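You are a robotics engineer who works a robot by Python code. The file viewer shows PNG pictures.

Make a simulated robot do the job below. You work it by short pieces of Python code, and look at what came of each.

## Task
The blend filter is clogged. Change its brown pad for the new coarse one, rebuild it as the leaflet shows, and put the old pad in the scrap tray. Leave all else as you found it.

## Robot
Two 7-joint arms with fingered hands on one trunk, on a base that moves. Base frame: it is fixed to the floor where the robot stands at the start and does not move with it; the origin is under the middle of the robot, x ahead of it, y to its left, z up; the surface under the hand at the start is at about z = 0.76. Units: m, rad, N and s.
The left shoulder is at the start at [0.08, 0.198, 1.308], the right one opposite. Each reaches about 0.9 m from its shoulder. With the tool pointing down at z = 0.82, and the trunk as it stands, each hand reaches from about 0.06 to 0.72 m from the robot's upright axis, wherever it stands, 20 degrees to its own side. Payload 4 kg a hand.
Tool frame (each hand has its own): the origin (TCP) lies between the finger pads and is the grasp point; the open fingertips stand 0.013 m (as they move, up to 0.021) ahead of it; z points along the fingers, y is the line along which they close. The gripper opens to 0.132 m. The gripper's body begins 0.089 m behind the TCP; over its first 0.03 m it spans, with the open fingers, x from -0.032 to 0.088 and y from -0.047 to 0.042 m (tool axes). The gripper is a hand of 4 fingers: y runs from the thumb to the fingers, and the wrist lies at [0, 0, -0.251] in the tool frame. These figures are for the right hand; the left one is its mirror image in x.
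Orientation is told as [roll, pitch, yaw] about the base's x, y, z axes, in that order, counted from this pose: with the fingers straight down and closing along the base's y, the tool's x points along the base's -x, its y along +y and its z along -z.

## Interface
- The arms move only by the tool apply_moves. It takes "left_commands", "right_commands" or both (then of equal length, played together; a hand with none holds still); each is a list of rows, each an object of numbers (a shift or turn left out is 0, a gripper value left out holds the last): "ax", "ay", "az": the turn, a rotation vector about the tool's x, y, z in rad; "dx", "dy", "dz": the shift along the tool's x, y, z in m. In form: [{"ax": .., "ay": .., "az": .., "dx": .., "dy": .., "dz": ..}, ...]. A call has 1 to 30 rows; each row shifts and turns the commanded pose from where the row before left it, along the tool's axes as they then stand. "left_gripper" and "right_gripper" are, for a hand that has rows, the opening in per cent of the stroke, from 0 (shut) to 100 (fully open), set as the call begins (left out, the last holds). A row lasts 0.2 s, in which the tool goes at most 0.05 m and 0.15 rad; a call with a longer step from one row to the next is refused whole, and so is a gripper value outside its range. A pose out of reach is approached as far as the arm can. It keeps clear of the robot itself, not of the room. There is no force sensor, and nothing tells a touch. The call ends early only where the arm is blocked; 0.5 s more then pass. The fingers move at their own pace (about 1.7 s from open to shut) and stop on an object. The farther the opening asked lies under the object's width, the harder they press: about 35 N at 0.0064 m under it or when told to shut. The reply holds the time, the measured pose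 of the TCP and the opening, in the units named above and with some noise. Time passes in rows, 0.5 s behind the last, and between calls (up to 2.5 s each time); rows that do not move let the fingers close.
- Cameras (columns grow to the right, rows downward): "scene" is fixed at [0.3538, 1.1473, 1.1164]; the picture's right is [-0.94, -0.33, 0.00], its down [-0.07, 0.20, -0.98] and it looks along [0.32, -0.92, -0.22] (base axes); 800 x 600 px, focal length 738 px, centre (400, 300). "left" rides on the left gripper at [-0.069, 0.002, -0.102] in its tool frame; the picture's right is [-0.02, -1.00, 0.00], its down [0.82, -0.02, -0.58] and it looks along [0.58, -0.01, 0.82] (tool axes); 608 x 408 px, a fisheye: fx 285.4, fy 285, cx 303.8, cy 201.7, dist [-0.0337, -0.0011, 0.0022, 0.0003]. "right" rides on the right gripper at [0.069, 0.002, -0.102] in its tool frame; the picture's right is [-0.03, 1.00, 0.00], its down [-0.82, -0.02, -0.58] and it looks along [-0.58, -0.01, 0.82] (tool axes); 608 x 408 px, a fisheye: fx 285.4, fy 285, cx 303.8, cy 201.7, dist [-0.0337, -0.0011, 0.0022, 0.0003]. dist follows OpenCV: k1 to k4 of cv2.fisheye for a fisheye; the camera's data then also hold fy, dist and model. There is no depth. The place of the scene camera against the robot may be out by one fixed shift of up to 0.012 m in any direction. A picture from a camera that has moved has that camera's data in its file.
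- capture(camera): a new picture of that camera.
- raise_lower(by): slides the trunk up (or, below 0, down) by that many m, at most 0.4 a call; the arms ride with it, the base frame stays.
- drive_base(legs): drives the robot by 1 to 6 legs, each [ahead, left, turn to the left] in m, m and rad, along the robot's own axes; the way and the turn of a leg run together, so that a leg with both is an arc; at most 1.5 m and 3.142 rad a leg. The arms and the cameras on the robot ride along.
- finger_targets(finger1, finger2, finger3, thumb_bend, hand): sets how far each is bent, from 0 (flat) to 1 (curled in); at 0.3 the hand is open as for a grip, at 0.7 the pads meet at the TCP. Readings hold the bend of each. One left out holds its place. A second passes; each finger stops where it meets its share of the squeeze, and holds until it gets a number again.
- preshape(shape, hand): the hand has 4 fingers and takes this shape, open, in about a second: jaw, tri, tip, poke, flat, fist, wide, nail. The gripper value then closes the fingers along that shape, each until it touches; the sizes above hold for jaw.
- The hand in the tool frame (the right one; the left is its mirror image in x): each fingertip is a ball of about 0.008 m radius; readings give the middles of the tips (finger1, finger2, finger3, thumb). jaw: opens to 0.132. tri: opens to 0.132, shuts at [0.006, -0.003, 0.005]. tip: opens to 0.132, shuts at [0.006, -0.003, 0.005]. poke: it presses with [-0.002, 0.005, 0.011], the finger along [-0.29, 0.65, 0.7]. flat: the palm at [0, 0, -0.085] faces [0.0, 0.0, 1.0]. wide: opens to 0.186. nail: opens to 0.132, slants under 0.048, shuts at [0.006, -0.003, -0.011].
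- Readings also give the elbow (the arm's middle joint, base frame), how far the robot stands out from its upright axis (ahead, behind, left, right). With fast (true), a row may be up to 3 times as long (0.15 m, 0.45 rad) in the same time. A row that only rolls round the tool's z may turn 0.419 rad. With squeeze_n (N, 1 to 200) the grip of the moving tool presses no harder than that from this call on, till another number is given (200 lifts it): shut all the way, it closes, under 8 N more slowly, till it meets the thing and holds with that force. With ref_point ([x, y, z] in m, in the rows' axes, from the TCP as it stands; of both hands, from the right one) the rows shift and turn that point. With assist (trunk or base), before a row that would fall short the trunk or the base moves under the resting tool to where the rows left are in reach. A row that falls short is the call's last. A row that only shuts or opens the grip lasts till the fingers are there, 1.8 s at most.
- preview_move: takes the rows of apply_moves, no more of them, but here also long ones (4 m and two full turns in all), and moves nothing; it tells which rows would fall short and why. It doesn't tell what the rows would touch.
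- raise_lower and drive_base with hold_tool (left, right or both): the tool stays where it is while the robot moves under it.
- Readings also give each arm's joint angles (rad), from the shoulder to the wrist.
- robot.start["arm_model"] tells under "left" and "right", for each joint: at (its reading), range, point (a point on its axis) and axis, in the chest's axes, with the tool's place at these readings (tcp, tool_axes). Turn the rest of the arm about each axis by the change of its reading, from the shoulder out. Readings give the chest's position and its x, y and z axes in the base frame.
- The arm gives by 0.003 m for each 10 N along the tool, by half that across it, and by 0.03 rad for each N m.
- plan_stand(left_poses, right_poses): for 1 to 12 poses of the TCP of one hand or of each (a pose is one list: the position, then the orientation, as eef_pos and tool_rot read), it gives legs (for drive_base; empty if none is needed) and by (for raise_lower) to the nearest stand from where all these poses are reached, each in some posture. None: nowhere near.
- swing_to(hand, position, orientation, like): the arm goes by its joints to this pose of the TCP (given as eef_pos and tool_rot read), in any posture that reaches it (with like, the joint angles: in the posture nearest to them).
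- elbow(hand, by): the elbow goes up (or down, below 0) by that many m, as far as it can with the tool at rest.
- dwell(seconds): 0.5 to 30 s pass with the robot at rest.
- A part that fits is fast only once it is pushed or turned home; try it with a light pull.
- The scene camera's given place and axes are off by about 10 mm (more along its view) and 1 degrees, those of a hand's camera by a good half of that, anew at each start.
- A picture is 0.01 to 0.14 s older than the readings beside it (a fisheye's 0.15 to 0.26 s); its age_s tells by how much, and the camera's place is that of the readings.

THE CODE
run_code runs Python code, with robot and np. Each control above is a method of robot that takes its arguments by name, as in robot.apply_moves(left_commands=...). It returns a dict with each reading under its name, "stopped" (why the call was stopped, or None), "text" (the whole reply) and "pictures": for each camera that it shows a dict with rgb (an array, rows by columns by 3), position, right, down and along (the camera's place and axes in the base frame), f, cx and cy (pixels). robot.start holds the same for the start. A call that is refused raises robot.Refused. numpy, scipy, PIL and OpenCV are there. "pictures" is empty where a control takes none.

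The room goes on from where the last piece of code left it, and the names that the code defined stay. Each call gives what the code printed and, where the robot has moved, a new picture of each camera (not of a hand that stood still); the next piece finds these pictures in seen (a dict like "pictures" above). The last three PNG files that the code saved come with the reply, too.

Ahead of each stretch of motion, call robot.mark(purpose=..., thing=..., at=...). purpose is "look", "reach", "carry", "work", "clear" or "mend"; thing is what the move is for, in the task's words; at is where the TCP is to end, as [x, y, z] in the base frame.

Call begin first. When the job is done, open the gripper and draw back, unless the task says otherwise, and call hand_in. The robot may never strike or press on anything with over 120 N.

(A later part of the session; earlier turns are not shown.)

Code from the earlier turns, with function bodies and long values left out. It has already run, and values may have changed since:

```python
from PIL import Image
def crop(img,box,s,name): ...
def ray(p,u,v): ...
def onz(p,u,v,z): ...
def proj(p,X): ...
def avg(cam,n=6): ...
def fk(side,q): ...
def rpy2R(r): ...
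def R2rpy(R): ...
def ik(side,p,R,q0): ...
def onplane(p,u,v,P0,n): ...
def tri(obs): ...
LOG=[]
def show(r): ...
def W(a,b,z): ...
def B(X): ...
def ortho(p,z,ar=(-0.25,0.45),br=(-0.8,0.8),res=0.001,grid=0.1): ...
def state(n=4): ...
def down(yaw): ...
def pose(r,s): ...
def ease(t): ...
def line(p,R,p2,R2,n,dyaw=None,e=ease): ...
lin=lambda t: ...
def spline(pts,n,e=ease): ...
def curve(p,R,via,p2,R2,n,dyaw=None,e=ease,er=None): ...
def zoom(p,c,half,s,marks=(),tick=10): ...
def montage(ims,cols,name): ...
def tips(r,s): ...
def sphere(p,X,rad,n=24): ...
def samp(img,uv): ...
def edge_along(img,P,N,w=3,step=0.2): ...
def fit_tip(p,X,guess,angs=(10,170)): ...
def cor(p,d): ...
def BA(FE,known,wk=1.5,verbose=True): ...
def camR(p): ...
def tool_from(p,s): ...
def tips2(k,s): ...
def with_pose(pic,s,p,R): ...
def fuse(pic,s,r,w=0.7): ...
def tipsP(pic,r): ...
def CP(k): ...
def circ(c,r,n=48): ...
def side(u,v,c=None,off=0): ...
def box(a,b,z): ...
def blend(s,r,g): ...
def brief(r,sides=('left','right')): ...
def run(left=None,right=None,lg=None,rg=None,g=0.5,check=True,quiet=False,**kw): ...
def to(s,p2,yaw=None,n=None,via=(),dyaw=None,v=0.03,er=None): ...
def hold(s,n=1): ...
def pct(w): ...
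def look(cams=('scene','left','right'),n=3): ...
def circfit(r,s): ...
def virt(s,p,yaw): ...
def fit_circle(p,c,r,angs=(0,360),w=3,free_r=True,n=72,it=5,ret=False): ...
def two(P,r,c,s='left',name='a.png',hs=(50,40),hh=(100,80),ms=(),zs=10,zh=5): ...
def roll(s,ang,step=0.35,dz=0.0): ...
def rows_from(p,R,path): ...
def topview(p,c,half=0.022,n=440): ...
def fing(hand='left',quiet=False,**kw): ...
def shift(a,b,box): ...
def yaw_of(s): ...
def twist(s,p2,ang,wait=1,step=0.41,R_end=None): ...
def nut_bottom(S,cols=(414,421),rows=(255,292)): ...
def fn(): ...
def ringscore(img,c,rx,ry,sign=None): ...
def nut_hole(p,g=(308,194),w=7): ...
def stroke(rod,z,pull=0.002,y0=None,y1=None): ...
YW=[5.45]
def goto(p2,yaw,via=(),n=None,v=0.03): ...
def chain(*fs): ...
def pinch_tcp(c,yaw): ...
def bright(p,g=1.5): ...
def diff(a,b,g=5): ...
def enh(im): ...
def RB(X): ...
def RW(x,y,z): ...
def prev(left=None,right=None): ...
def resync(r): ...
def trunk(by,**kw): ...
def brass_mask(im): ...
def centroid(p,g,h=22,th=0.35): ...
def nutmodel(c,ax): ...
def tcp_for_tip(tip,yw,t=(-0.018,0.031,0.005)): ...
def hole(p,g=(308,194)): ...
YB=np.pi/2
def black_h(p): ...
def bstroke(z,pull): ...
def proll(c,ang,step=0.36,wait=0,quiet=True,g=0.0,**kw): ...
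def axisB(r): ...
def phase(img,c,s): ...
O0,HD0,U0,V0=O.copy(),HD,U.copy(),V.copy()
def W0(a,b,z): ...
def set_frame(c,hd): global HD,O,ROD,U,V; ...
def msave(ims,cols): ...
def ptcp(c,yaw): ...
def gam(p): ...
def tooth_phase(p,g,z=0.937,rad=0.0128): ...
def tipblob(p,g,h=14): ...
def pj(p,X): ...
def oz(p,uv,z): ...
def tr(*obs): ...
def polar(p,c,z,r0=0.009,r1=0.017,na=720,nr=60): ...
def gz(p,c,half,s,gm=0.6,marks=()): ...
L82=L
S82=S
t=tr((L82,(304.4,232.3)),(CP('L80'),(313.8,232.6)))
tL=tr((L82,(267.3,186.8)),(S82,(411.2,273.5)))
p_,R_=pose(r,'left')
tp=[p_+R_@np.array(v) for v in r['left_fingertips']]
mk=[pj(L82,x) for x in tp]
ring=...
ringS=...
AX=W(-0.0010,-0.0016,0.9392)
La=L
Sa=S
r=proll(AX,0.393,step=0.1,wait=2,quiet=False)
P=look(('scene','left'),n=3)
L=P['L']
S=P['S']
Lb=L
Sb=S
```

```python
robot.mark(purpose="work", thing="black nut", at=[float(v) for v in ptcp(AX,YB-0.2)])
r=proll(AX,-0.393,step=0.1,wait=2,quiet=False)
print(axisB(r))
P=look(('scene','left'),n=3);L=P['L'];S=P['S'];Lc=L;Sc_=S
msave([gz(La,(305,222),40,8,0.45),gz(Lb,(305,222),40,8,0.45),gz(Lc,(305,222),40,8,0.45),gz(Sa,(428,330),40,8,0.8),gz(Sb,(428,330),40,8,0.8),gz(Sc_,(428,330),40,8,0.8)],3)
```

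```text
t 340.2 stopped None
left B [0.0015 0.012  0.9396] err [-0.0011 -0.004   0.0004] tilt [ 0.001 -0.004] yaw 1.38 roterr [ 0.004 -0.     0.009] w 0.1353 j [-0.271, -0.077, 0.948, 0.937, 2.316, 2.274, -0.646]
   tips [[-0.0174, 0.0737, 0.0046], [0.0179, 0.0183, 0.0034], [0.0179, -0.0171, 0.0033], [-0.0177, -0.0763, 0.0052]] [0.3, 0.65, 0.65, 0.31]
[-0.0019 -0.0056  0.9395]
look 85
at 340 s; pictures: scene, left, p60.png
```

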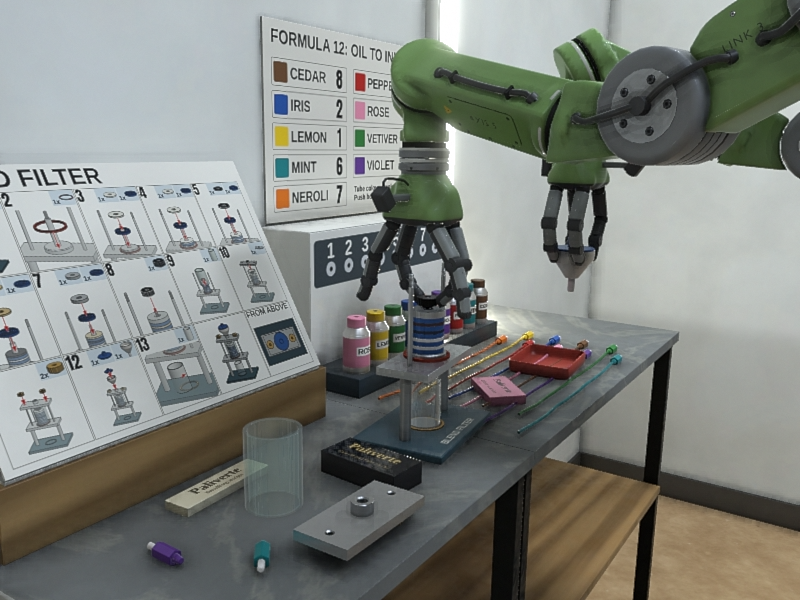

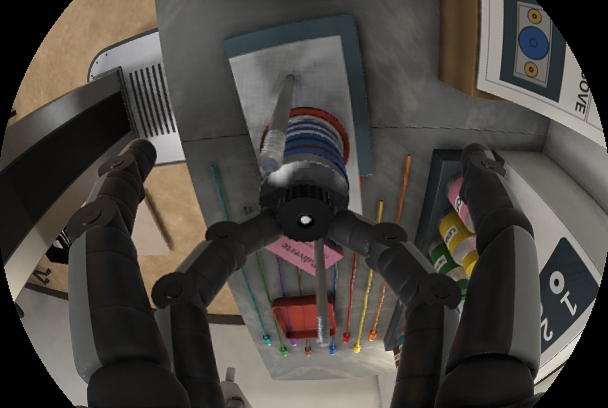

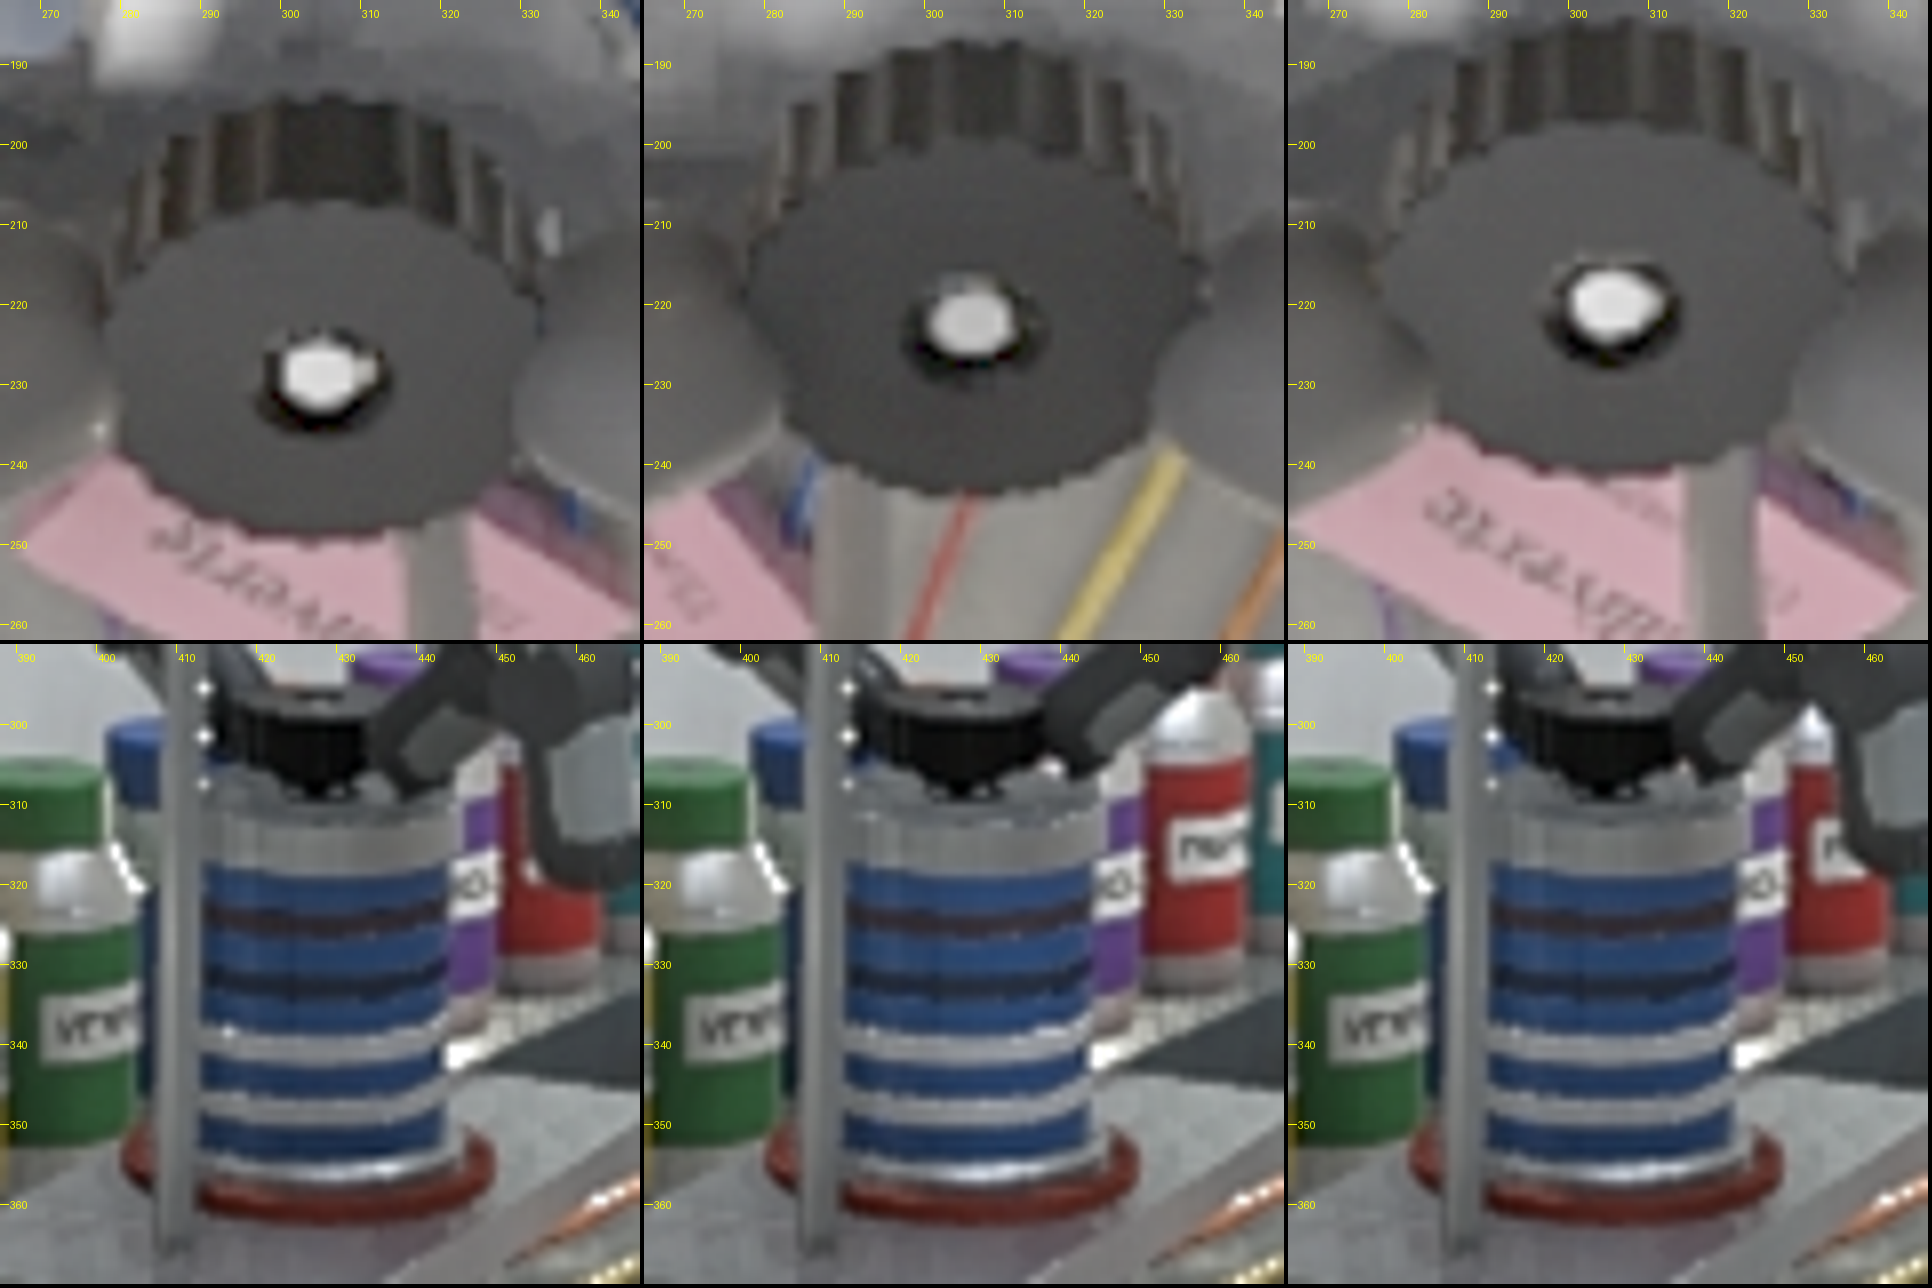

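```python
for i in list(range(90,106))+list(range(56,68))+list(range(114,len(LOG))):
    r=LOG[i]; print(i,r['t'],r['left_tool_rot'],r['left_joint angles'][4:],round(r['left_tool_rot'][2]-HD0,3))
print(LOG[-1]['text'])
```

```text
90 269.5 [0.002, 0.002, 0.491] [2.426, 2.098, -1.234] 0.751
91 271.8 [0.0, -0.003, 2.132] [2.353, 2.217, 0.342] 2.392
92 274.1 [-0.001, -0.001, 0.49] [2.426, 2.101, -1.236] 0.75
93 276.4 [-0.003, 0.003, 2.134] [2.347, 2.227, 0.333] 2.394
94 278.7 [0.003, 0.002, 0.492] [2.414, 2.119, -1.243] 0.752
95 280.8 [-0.003, -0.001, 2.136] [2.327, 2.26, 0.314] 2.396
96 283.1 [0.001, -0.003, 0.494] [2.396, 2.143, -1.257] 0.754
97 285.2 [0.002, 0.001, 2.136] [2.307, 2.29, 0.295] 2.396
98 287.5 [0.001, -0.007, 0.492] [2.391, 2.147, -1.257] 0.752
99 289.6 [0.006, 0.0, 2.139] [2.316, 2.286, 0.298] 2.399
100 292.0 [0.003, 0.005, 0.496] [2.393, 2.161, -1.267] 0.756
101 294.1 [0.0, 0.003, 2.131] [2.302, 2.299, 0.284] 2.391
102 296.5 [-0.003, -0.004, 0.494] [2.377, 2.178, -1.276] 0.754
103 298.6 [-0.001, 0.004, 2.137] [2.293, 2.314, 0.281] 2.397
104 300.9 [0.002, -0.004, 0.491] [2.36, 2.203, -1.292] 0.751
105 303.0 [0.004, 0.0, 2.135] [2.283, 2.332, 0.267] 2.395
56 165.1 [0.001, -0.002, -0.958] [2.29, 2.314, -2.717] -0.698
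57 169.6 [0.0, 0.001, -1.083] [1.833, 2.873, 2.985] -0.823
58 174.2 [-0.001, 0.003, -1.145] [2.299, 2.302, -2.894] -0.885
59 178.8 [0.0, 0.003, -1.207] [1.827, 2.876, 2.855] -0.947
60 183.2 [-0.003, 0.0, -1.145] [2.313, 2.286, -2.883] -0.885
61 187.8 [-0.002, 0.003, -1.212] [1.876, 2.829, 2.897] -0.952
62 192.2 [0.0, 0.003, -1.141] [2.3, 2.297, -2.887] -0.881
63 196.9 [0.0, 0.003, -1.214] [1.862, 2.841, 2.883] -0.954
64 201.4 [-0.004, -0.003, -1.144] [2.304, 2.3, -2.896] -0.884
65 206.2 [-0.005, 0.006, -1.211] [1.836, 2.873, 2.857] -0.951
66 210.7 [0.0, 0.005, -1.143] [2.286, 2.316, -2.901] -0.883
67 215.2 [0.001, -0.003, -1.214] [1.848, 2.862, 2.866] -0.954
114 323.3 [0.002, -0.003, 0.189] [2.391, 2.152, -1.606] 0.449
115 324.0 [0.002, -0.003, 0.189] [2.395, 2.145, -1.6] 0.449
116 325.3 [0.002, -0.001, 0.189] [2.395, 2.149, -1.602] 0.449
117 327.6 [0.002, 0.005, 1.365] [2.327, 2.267, -0.515] 1.625
118 329.7 [-0.004, 0.01, 2.539] [2.241, 2.381, 0.62] 2.799
119 331.0 [0.0, 0.0, 2.552] [2.241, 2.389, 0.625] 2.812
120 333.8 [0.003, 0.002, 1.227] [2.327, 2.265, -0.665] 1.487
121 334.7 [0.001, 0.004, 1.228] [2.328, 2.264, -0.658] 1.488
122 336.7 [0.001, 0.002, 1.228] [2.327, 2.264, -0.658] 1.488
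123 338.4 [0.006, -0.006, 1.618] [2.292, 2.314, -0.29] 1.878
124 340.2 [0.001, -0.004, 1.238] [2.316, 2.274, -0.646] 1.498
t: 340.2
left_eef_pos: [0.6142, 0.2979, 0.9396]
left_tool_rot: [0.001, -0.004, 1.238]
left_grip_width: 0.1353
left_shape: fingers
left_bend: [0.3, 0.65, 0.65, 0.31]
left_fingertips: [[-0.0174, 0.0737, 0.0046], [0.0179, 0.0183, 0.0034], [0.0179, -0.0171, 0.0033], [-0.0177, -0.0763, 0.0052]]
left_joint angles: [-0.271, -0.077, 0.948, 0.937, 2.316, 2.274, -0.646]
left_elbow: [0.347, 0.4498, 1.1568]
right_eef_pos: [0.4577, 0.0867, 0.9771]
right_tool_rot: [0.006, 0.002, -0.259]
right_grip_width: 0.0362
right_shape: jaw
right_bend: [0.6, 0.6, 0.6, 0.6]
right_fingertips: [[0.0186, 0.0247, 0.0045], [-0.0183, 0.0252, 0.0045], [-0.0171, -0.0244, 0.0037], [0.018, -0.0242, 0.0044]]
right_joint angles: [-0.105, -0.51, 1.045, 1.478, 1.998, 2.695, 0.553]
right_elbow: [0.1661, 0.1285, 1.1319]
left joints allow a turn about the tool's z of: [2.443, -3.84]
trunk travel left (down, up): [-0.809, 0.031]
robot x, y, heading: [0.0966, 0.3458, -0.237]
stands out: [0.599, 0.275, 0.279, 0.275]
chest position: [0.103, 0.3404, 1.404]
chest axes: [[0.9714, -0.2373, -0.0023], [0.2374, 0.9714, 0.0015], [0.0019, -0.002, 1.0]]
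at 340 s; pictures: none, as the robot has not moved
```

```python
S5=look(('scene',),n=10)['S']
msave([zoom(S5,(150,300),45,10),zoom(S5,(40,400),55,8)],2)
ims=[]
for k in ['L2','L3','L32','L34','L70','R2']:
    p=CP(k); ims.append(Image.fromarray(np.asarray(p['rgb']).clip(0,255).astype(np.uint8)))
msave(ims,3)
```

```text
look 86
at 340 s; pictures: p61.png, p62.png
```

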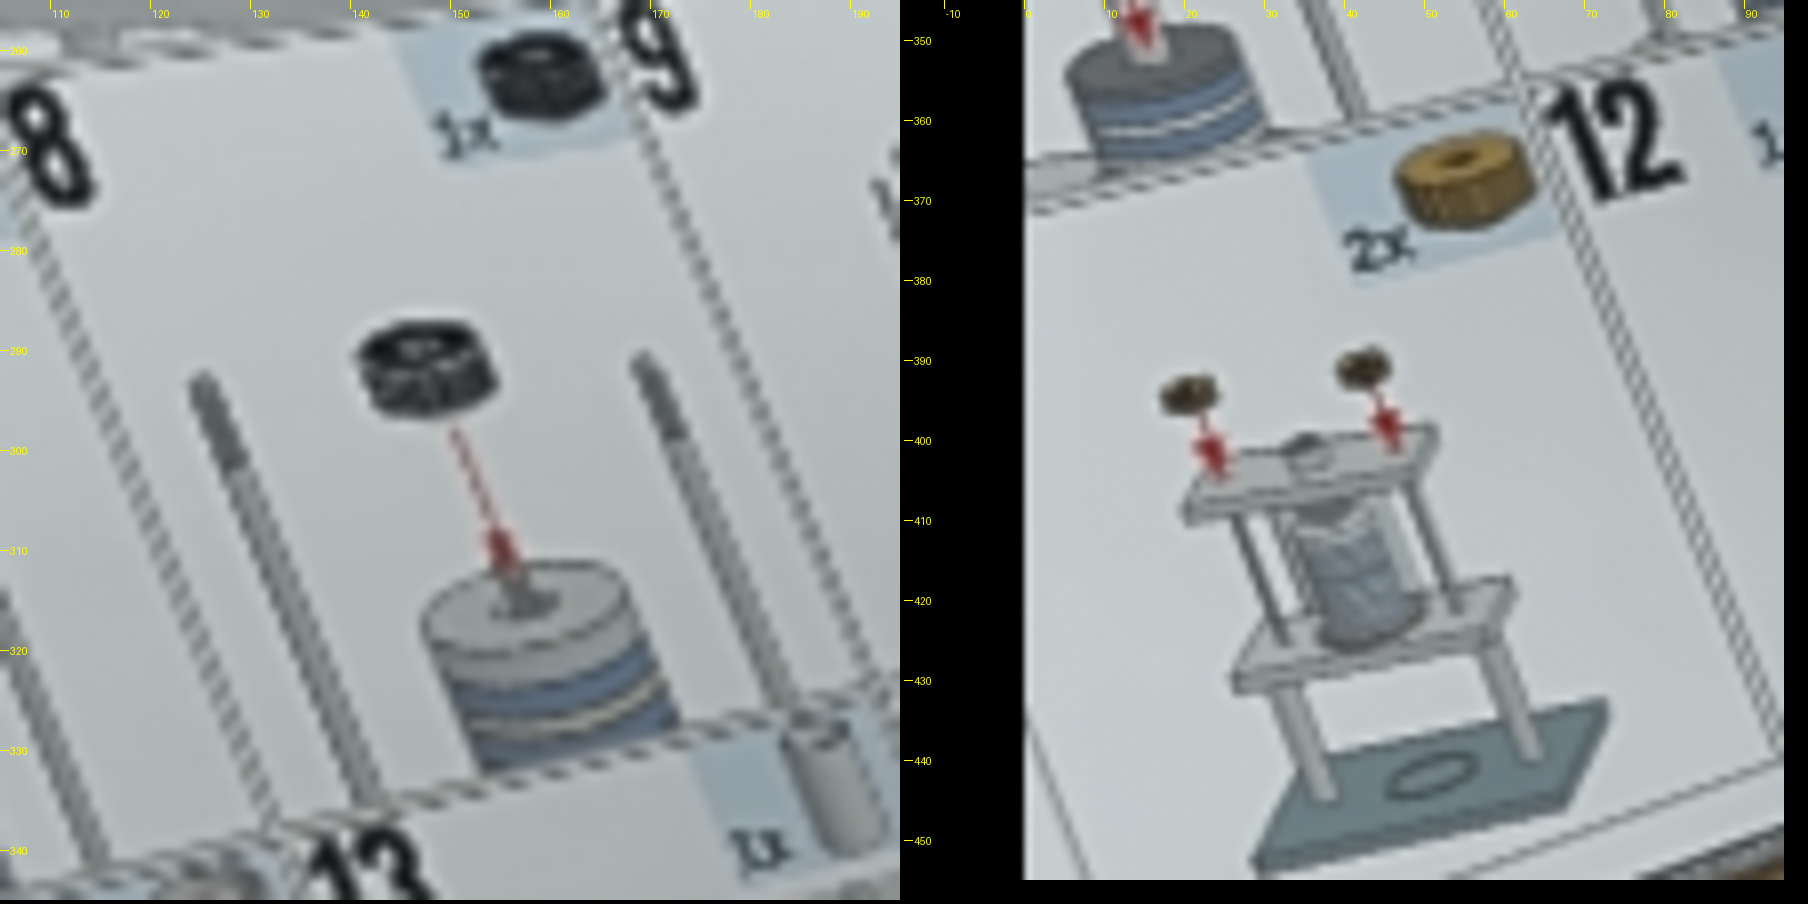

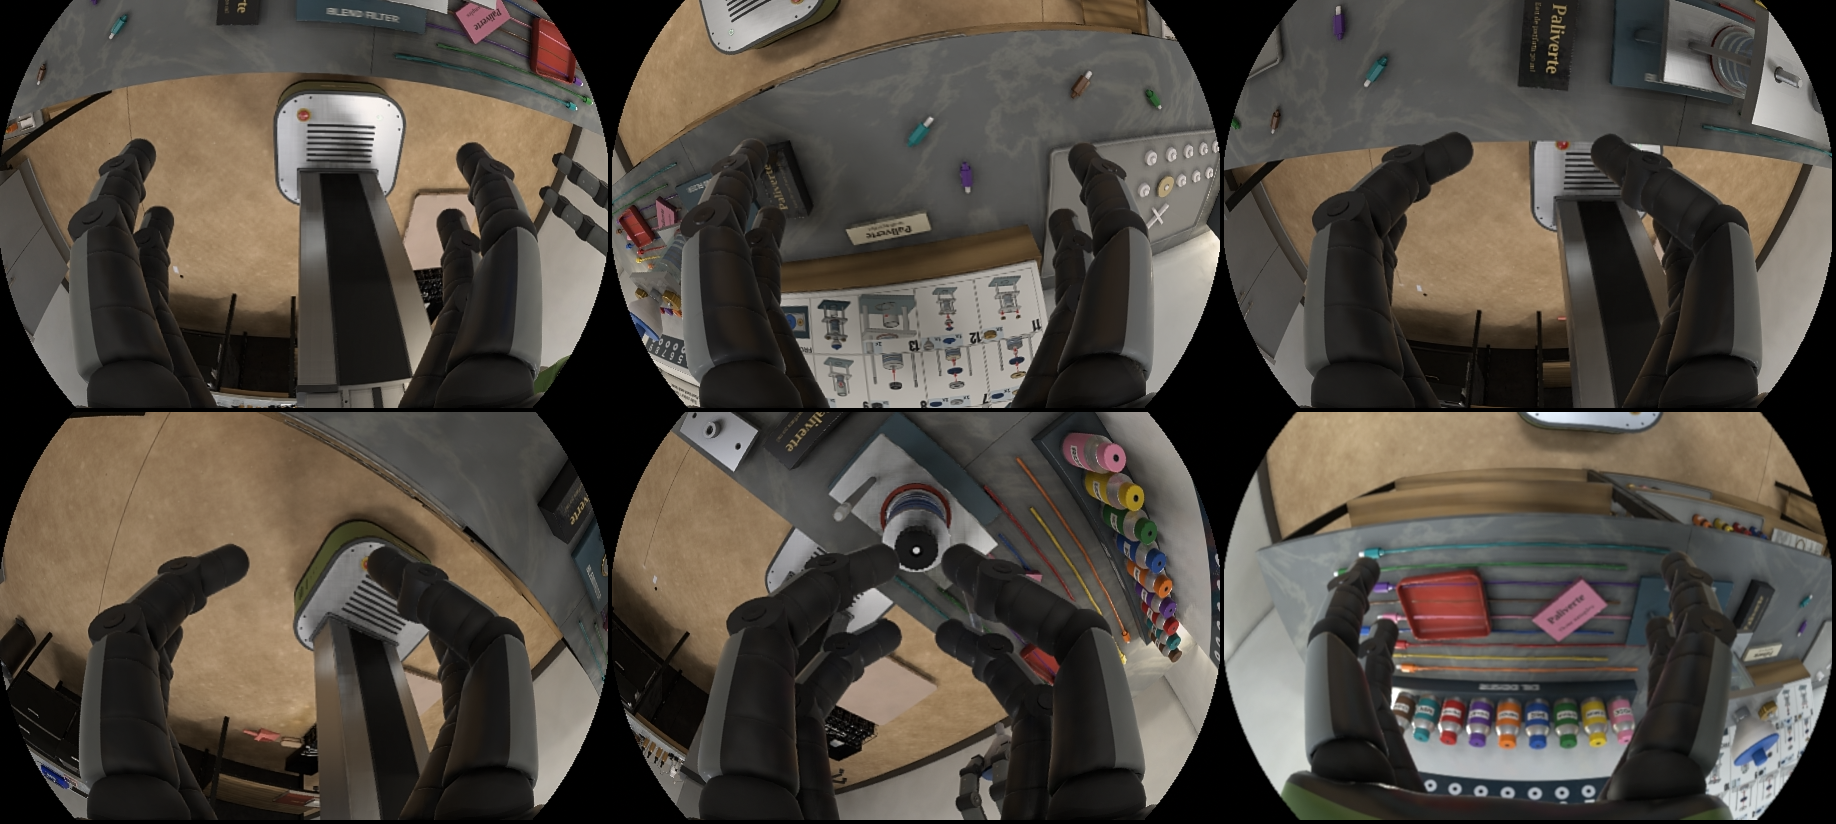

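```python
AX=W(-0.0008,-0.0012,0.9385)
robot.mark(purpose="reach", thing="black nut", at=[float(v) for v in ptcp(AX,YB-0.15)])
r=run(left=chain(lambda:hold('left',2),lambda:goto(ptcp(AX,YB-0.15),YB-0.15,n=2),lambda:hold('left',3)),lg=pct(0.040),squeeze_n=200)
print(axisB(r),YW,r['right_grip_width'])
P=look(('scene','left'),n=3);L=P['L'];S=P['S']
msave([gz(L,(306,195),80,5,0.5),gz(S,(428,300),50,8,0.8)],2)
```

```text
t 343.1 stopped None
left B [0.0019 0.0151 0.94  ] err [ 0.     -0.0015  0.0015] tilt [ 0.003 -0.005] yaw 1.42 roterr [ 0.006  0.001 -0.001] w 0.0393 j [-0.269, -0.075, 0.944, 0.941, 2.311, 2.279, -0.613]
   tips [[-0.0178, 0.0278, 0.0047], [0.0183, 0.0276, 0.0057], [0.0177, -0.0284, 0.005], [-0.0177, -0.0279, 0.0053]] [0.58, 0.58, 0.58, 0.58]
[-0.0008 -0.0027  0.9399] [1.4207963267948966] 0.0359
look 87
at 343 s; pictures: scene, left, p63.png
```

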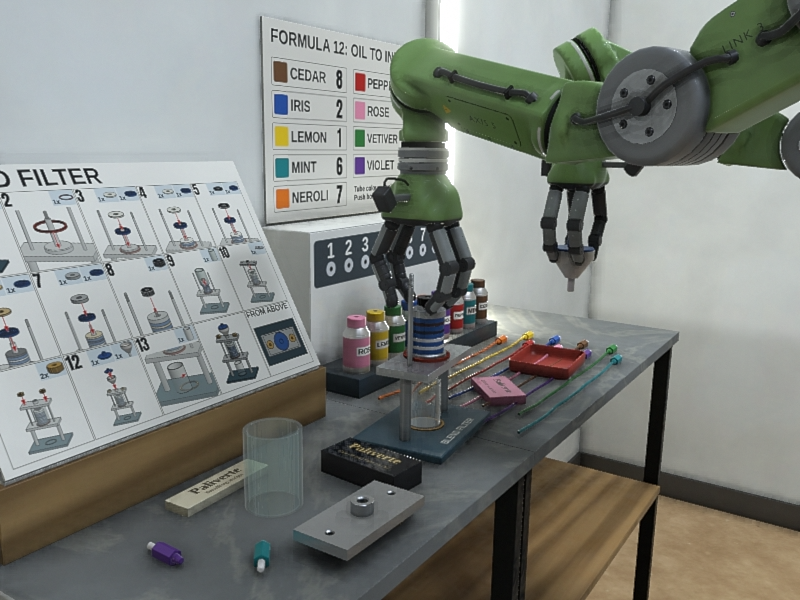

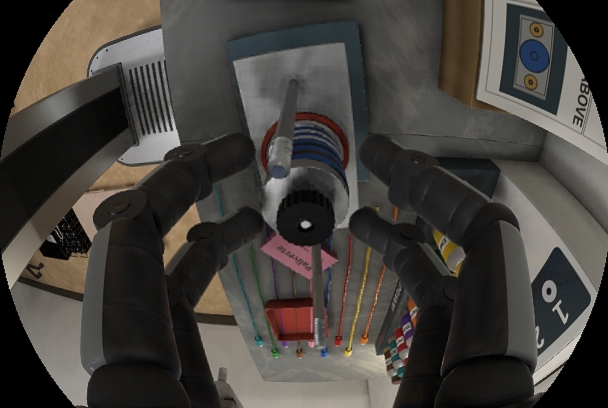

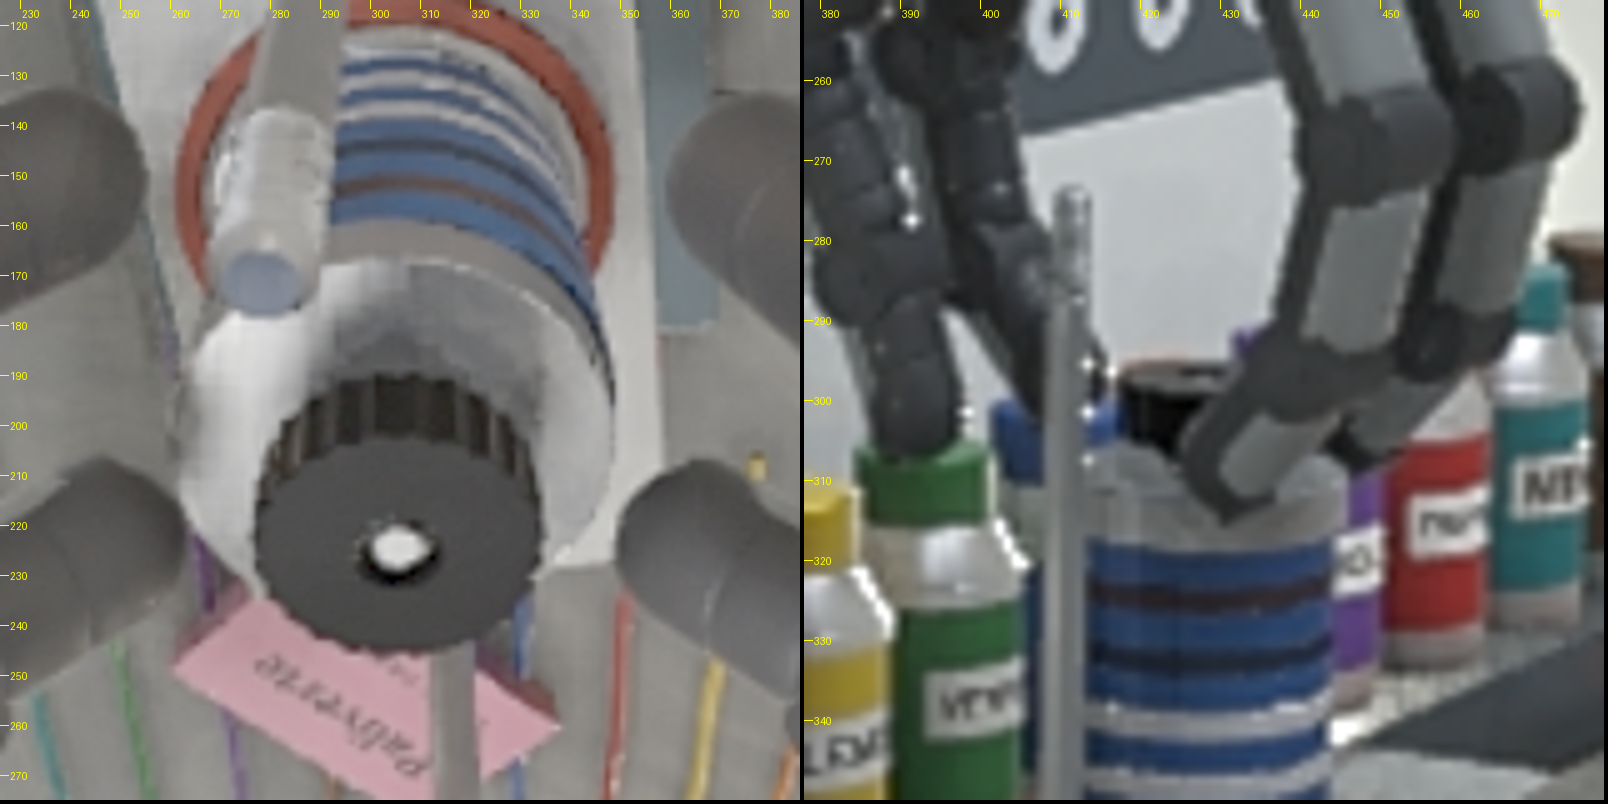

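```python
AX=W(-0.0008,0.0008,0.9378)
robot.mark(purpose="reach", thing="black nut", at=[float(v) for v in ptcp(AX,YB-0.15)])
r=run(left=goto(ptcp(AX,YB-0.15),YB-0.15,n=1),quiet=True)
print(axisB(r))
r=run(left=hold('left',6),lg=0)
print(axisB(r),YW,r['right_grip_width'])
P=look(('scene','left'),n=3);La=P['L'];Sa=P['S']
msave([gz(La,(306,195),80,5,0.5),gz(Sa,(428,300),50,8,0.8)],2)
```

```text
[0.0013 0.0002 0.9377]
t 346.6 stopped None
left B [0.0025 0.0189 0.9362] err [-0.0005  0.0006 -0.0015] tilt [0.    0.001] yaw 1.42 roterr [ 0.     0.001 -0.001] w 0.0065 j [-0.258, -0.084, 0.939, 0.951, 2.323, 2.267, -0.614]
   tips [[-0.0173, 0.0059, 0.0048], [0.0175, 0.0175, 0.004], [0.0179, -0.0173, 0.0047], [-0.0183, -0.0018, 0.0022]] [0.71, 0.65, 0.65, 0.73]
[-0.0002  0.0011  0.9362] [1.4207963267948966] 0.0364
look 88
at 347 s; pictures: scene, left, p64.png
```

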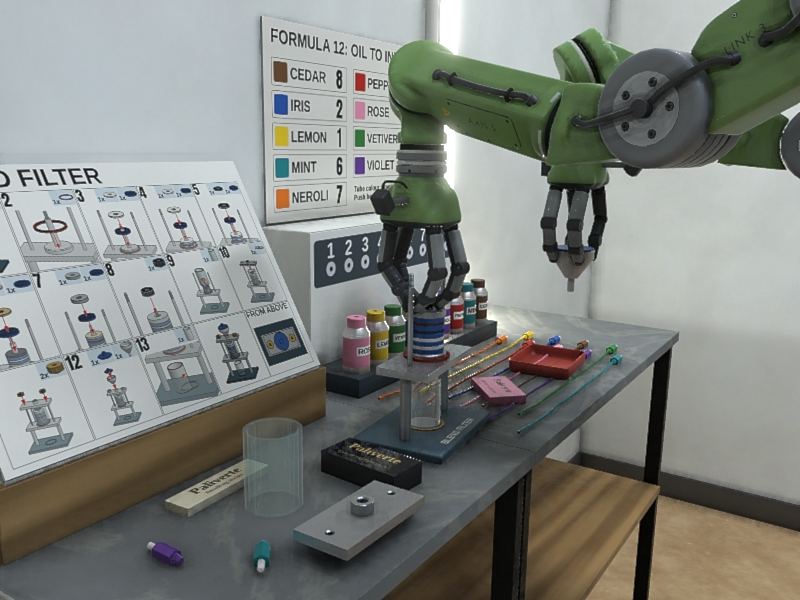

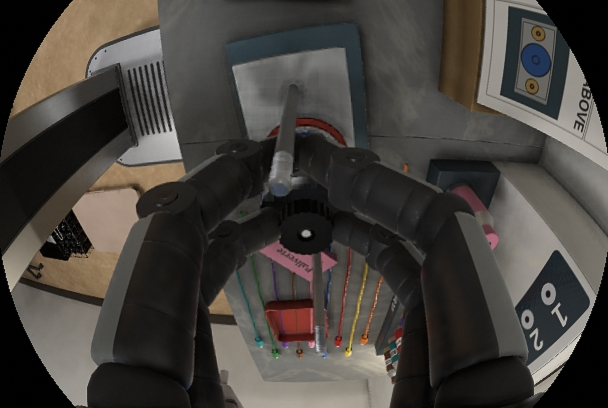

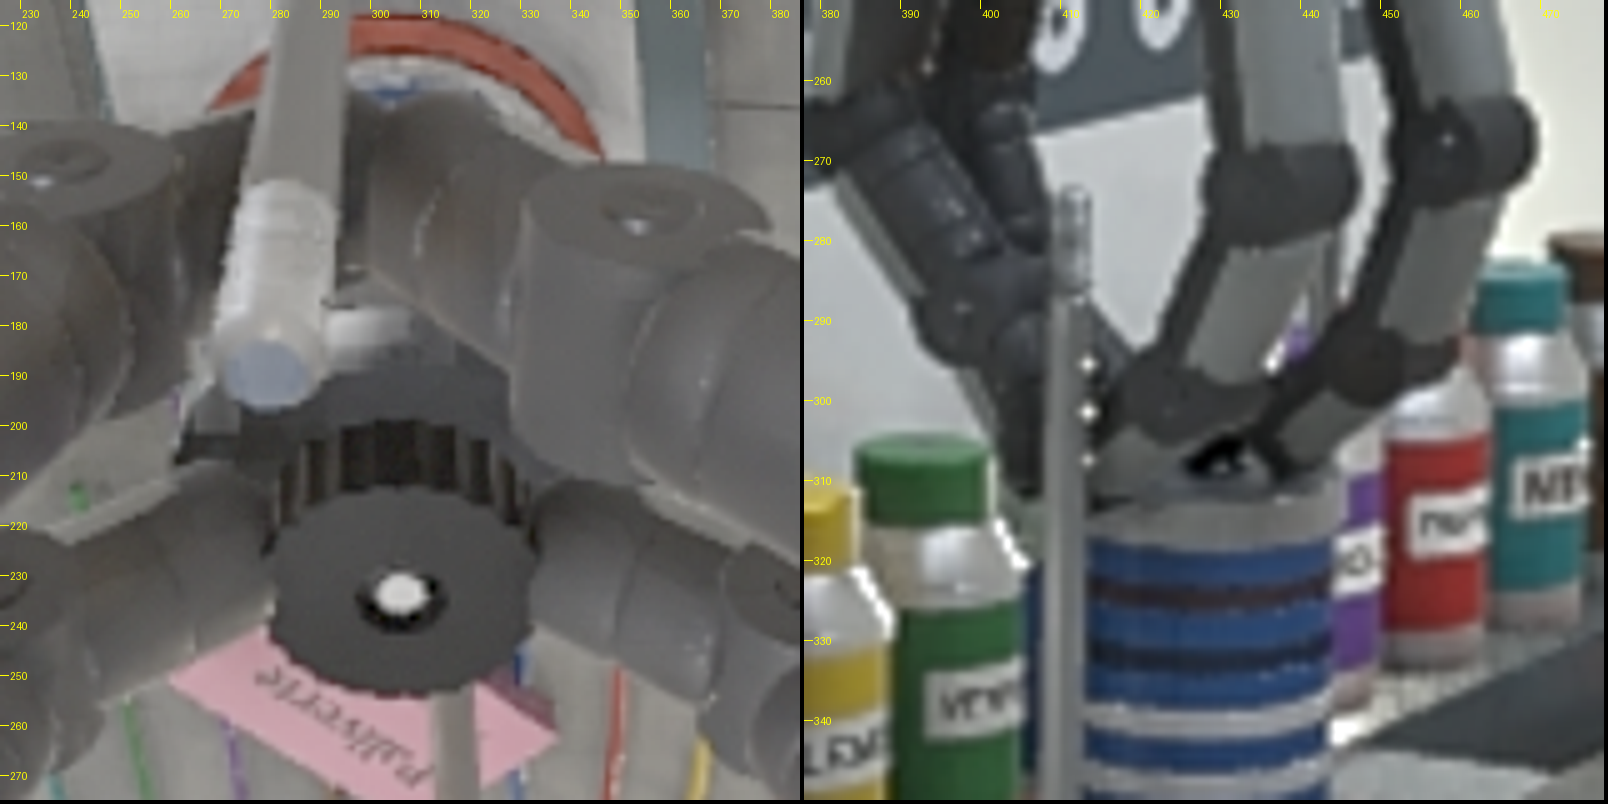

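```python
AX=W(-0.0008,0.0006,0.9383)
robot.mark(purpose="work", thing="black nut", at=[float(v) for v in ptcp(AX,YB-0.01)])
r=proll(AX,0.14,step=0.05,wait=1,quiet=False)
print(axisB(r))
P=look(('scene','left'),n=3);Lb=P['L'];Sb=P['S']
msave([gz(La,(305,225),40,10,0.45),gz(Lb,(305,225),40,10,0.45),gz(Sa,(428,330),50,8,0.8),gz(Sb,(428,330),50,8,0.8)],2)
```

```text
t 348.3 stopped None
left B [0.0004 0.0205 0.9378] err [ 0.0011  0.0019 -0.0005] tilt [-0.    -0.007] yaw 1.556 roterr [ 0.007 -0.001 -0.005] w 0.0065 j [-0.265, -0.091, 0.93, 0.976, 2.3, 2.288, -0.487]
   tips [[-0.0173, 0.0065, 0.0047], [0.0175, 0.0175, 0.004], [0.0179, -0.0173, 0.0047], [-0.0183, -0.0018, 0.0022]] [0.71, 0.65, 0.65, 0.73]
[0.0002 0.0025 0.9377]
look 89
at 348 s; pictures: scene, left, p65.png
```

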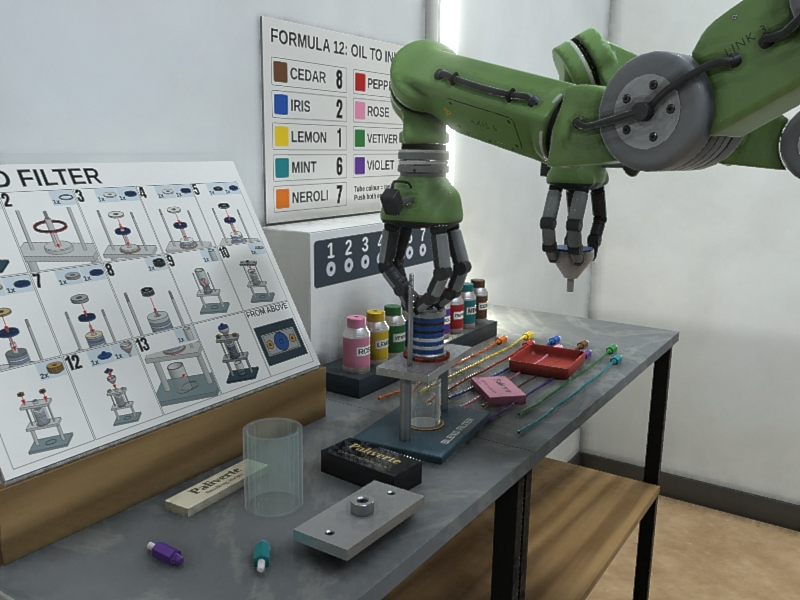

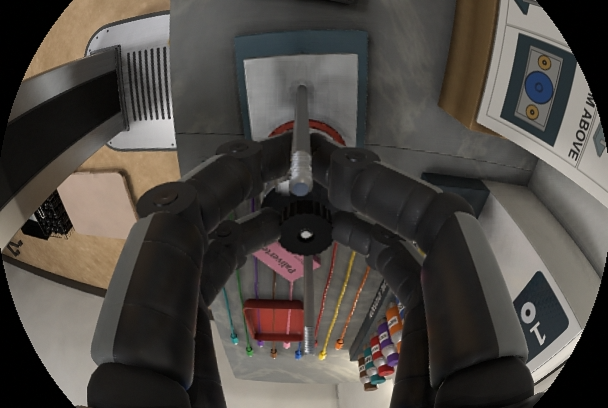

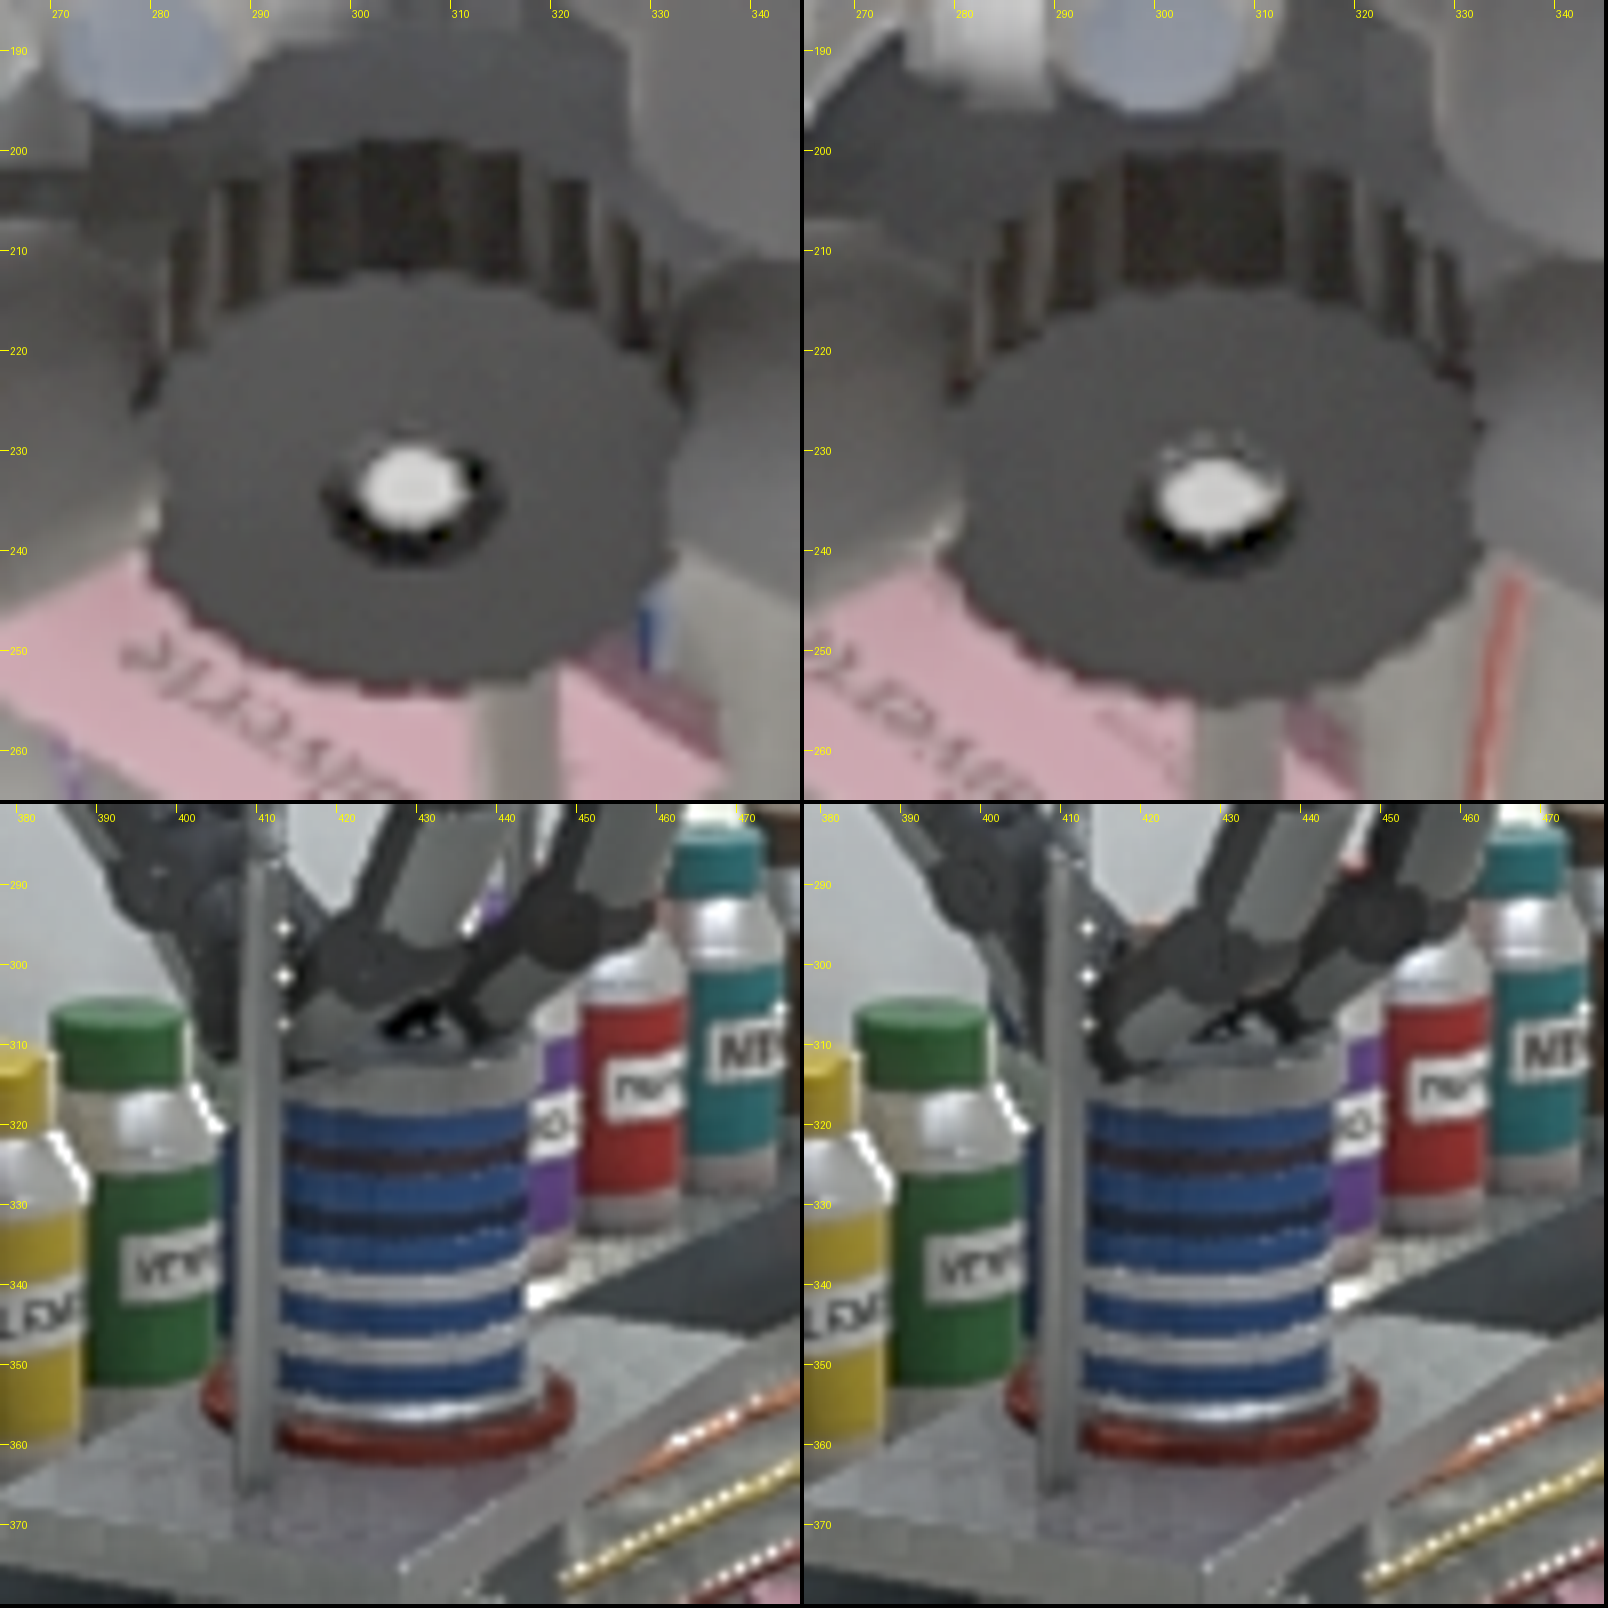

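```python
robot.mark(purpose="work", thing="black nut", at=[float(v) for v in ptcp(AX+[0,0,0.005],YW[0])])
r=run(left=goto(ptcp(AX+np.array([0,0,0.005]),YW[0]),YW[0],n=3))
print(axisB(r))
P=look(('scene','left'),n=3);Lc=P['L'];Sc_=P['S']
msave([gz(Lb,(305,225),40,10,0.45),gz(Lc,(305,225),40,10,0.45),gz(Sb,(428,330),50,8,0.8),gz(Sc_,(428,330),50,8,0.8)],2)
```

```text
t 348.9 stopped None
left B [-0.0008  0.0211  0.9372] err [-0.0002  0.0025 -0.0061] tilt [ 0.005 -0.012] yaw 1.559 roterr [ 0.013  0.003 -0.002] w 0.0064 j [-0.265, -0.094, 0.937, 0.976, 2.292, 2.299, -0.492]
   tips [[-0.0186, 0.0062, 0.0052], [0.0175, 0.0175, 0.004], [0.0179, -0.0173, 0.0047], [-0.0183, -0.0018, 0.0022]] [0.71, 0.65, 0.65, 0.73]
[-0.001   0.0031  0.937 ]
look 90
at 349 s; pictures: scene, p66.png
```

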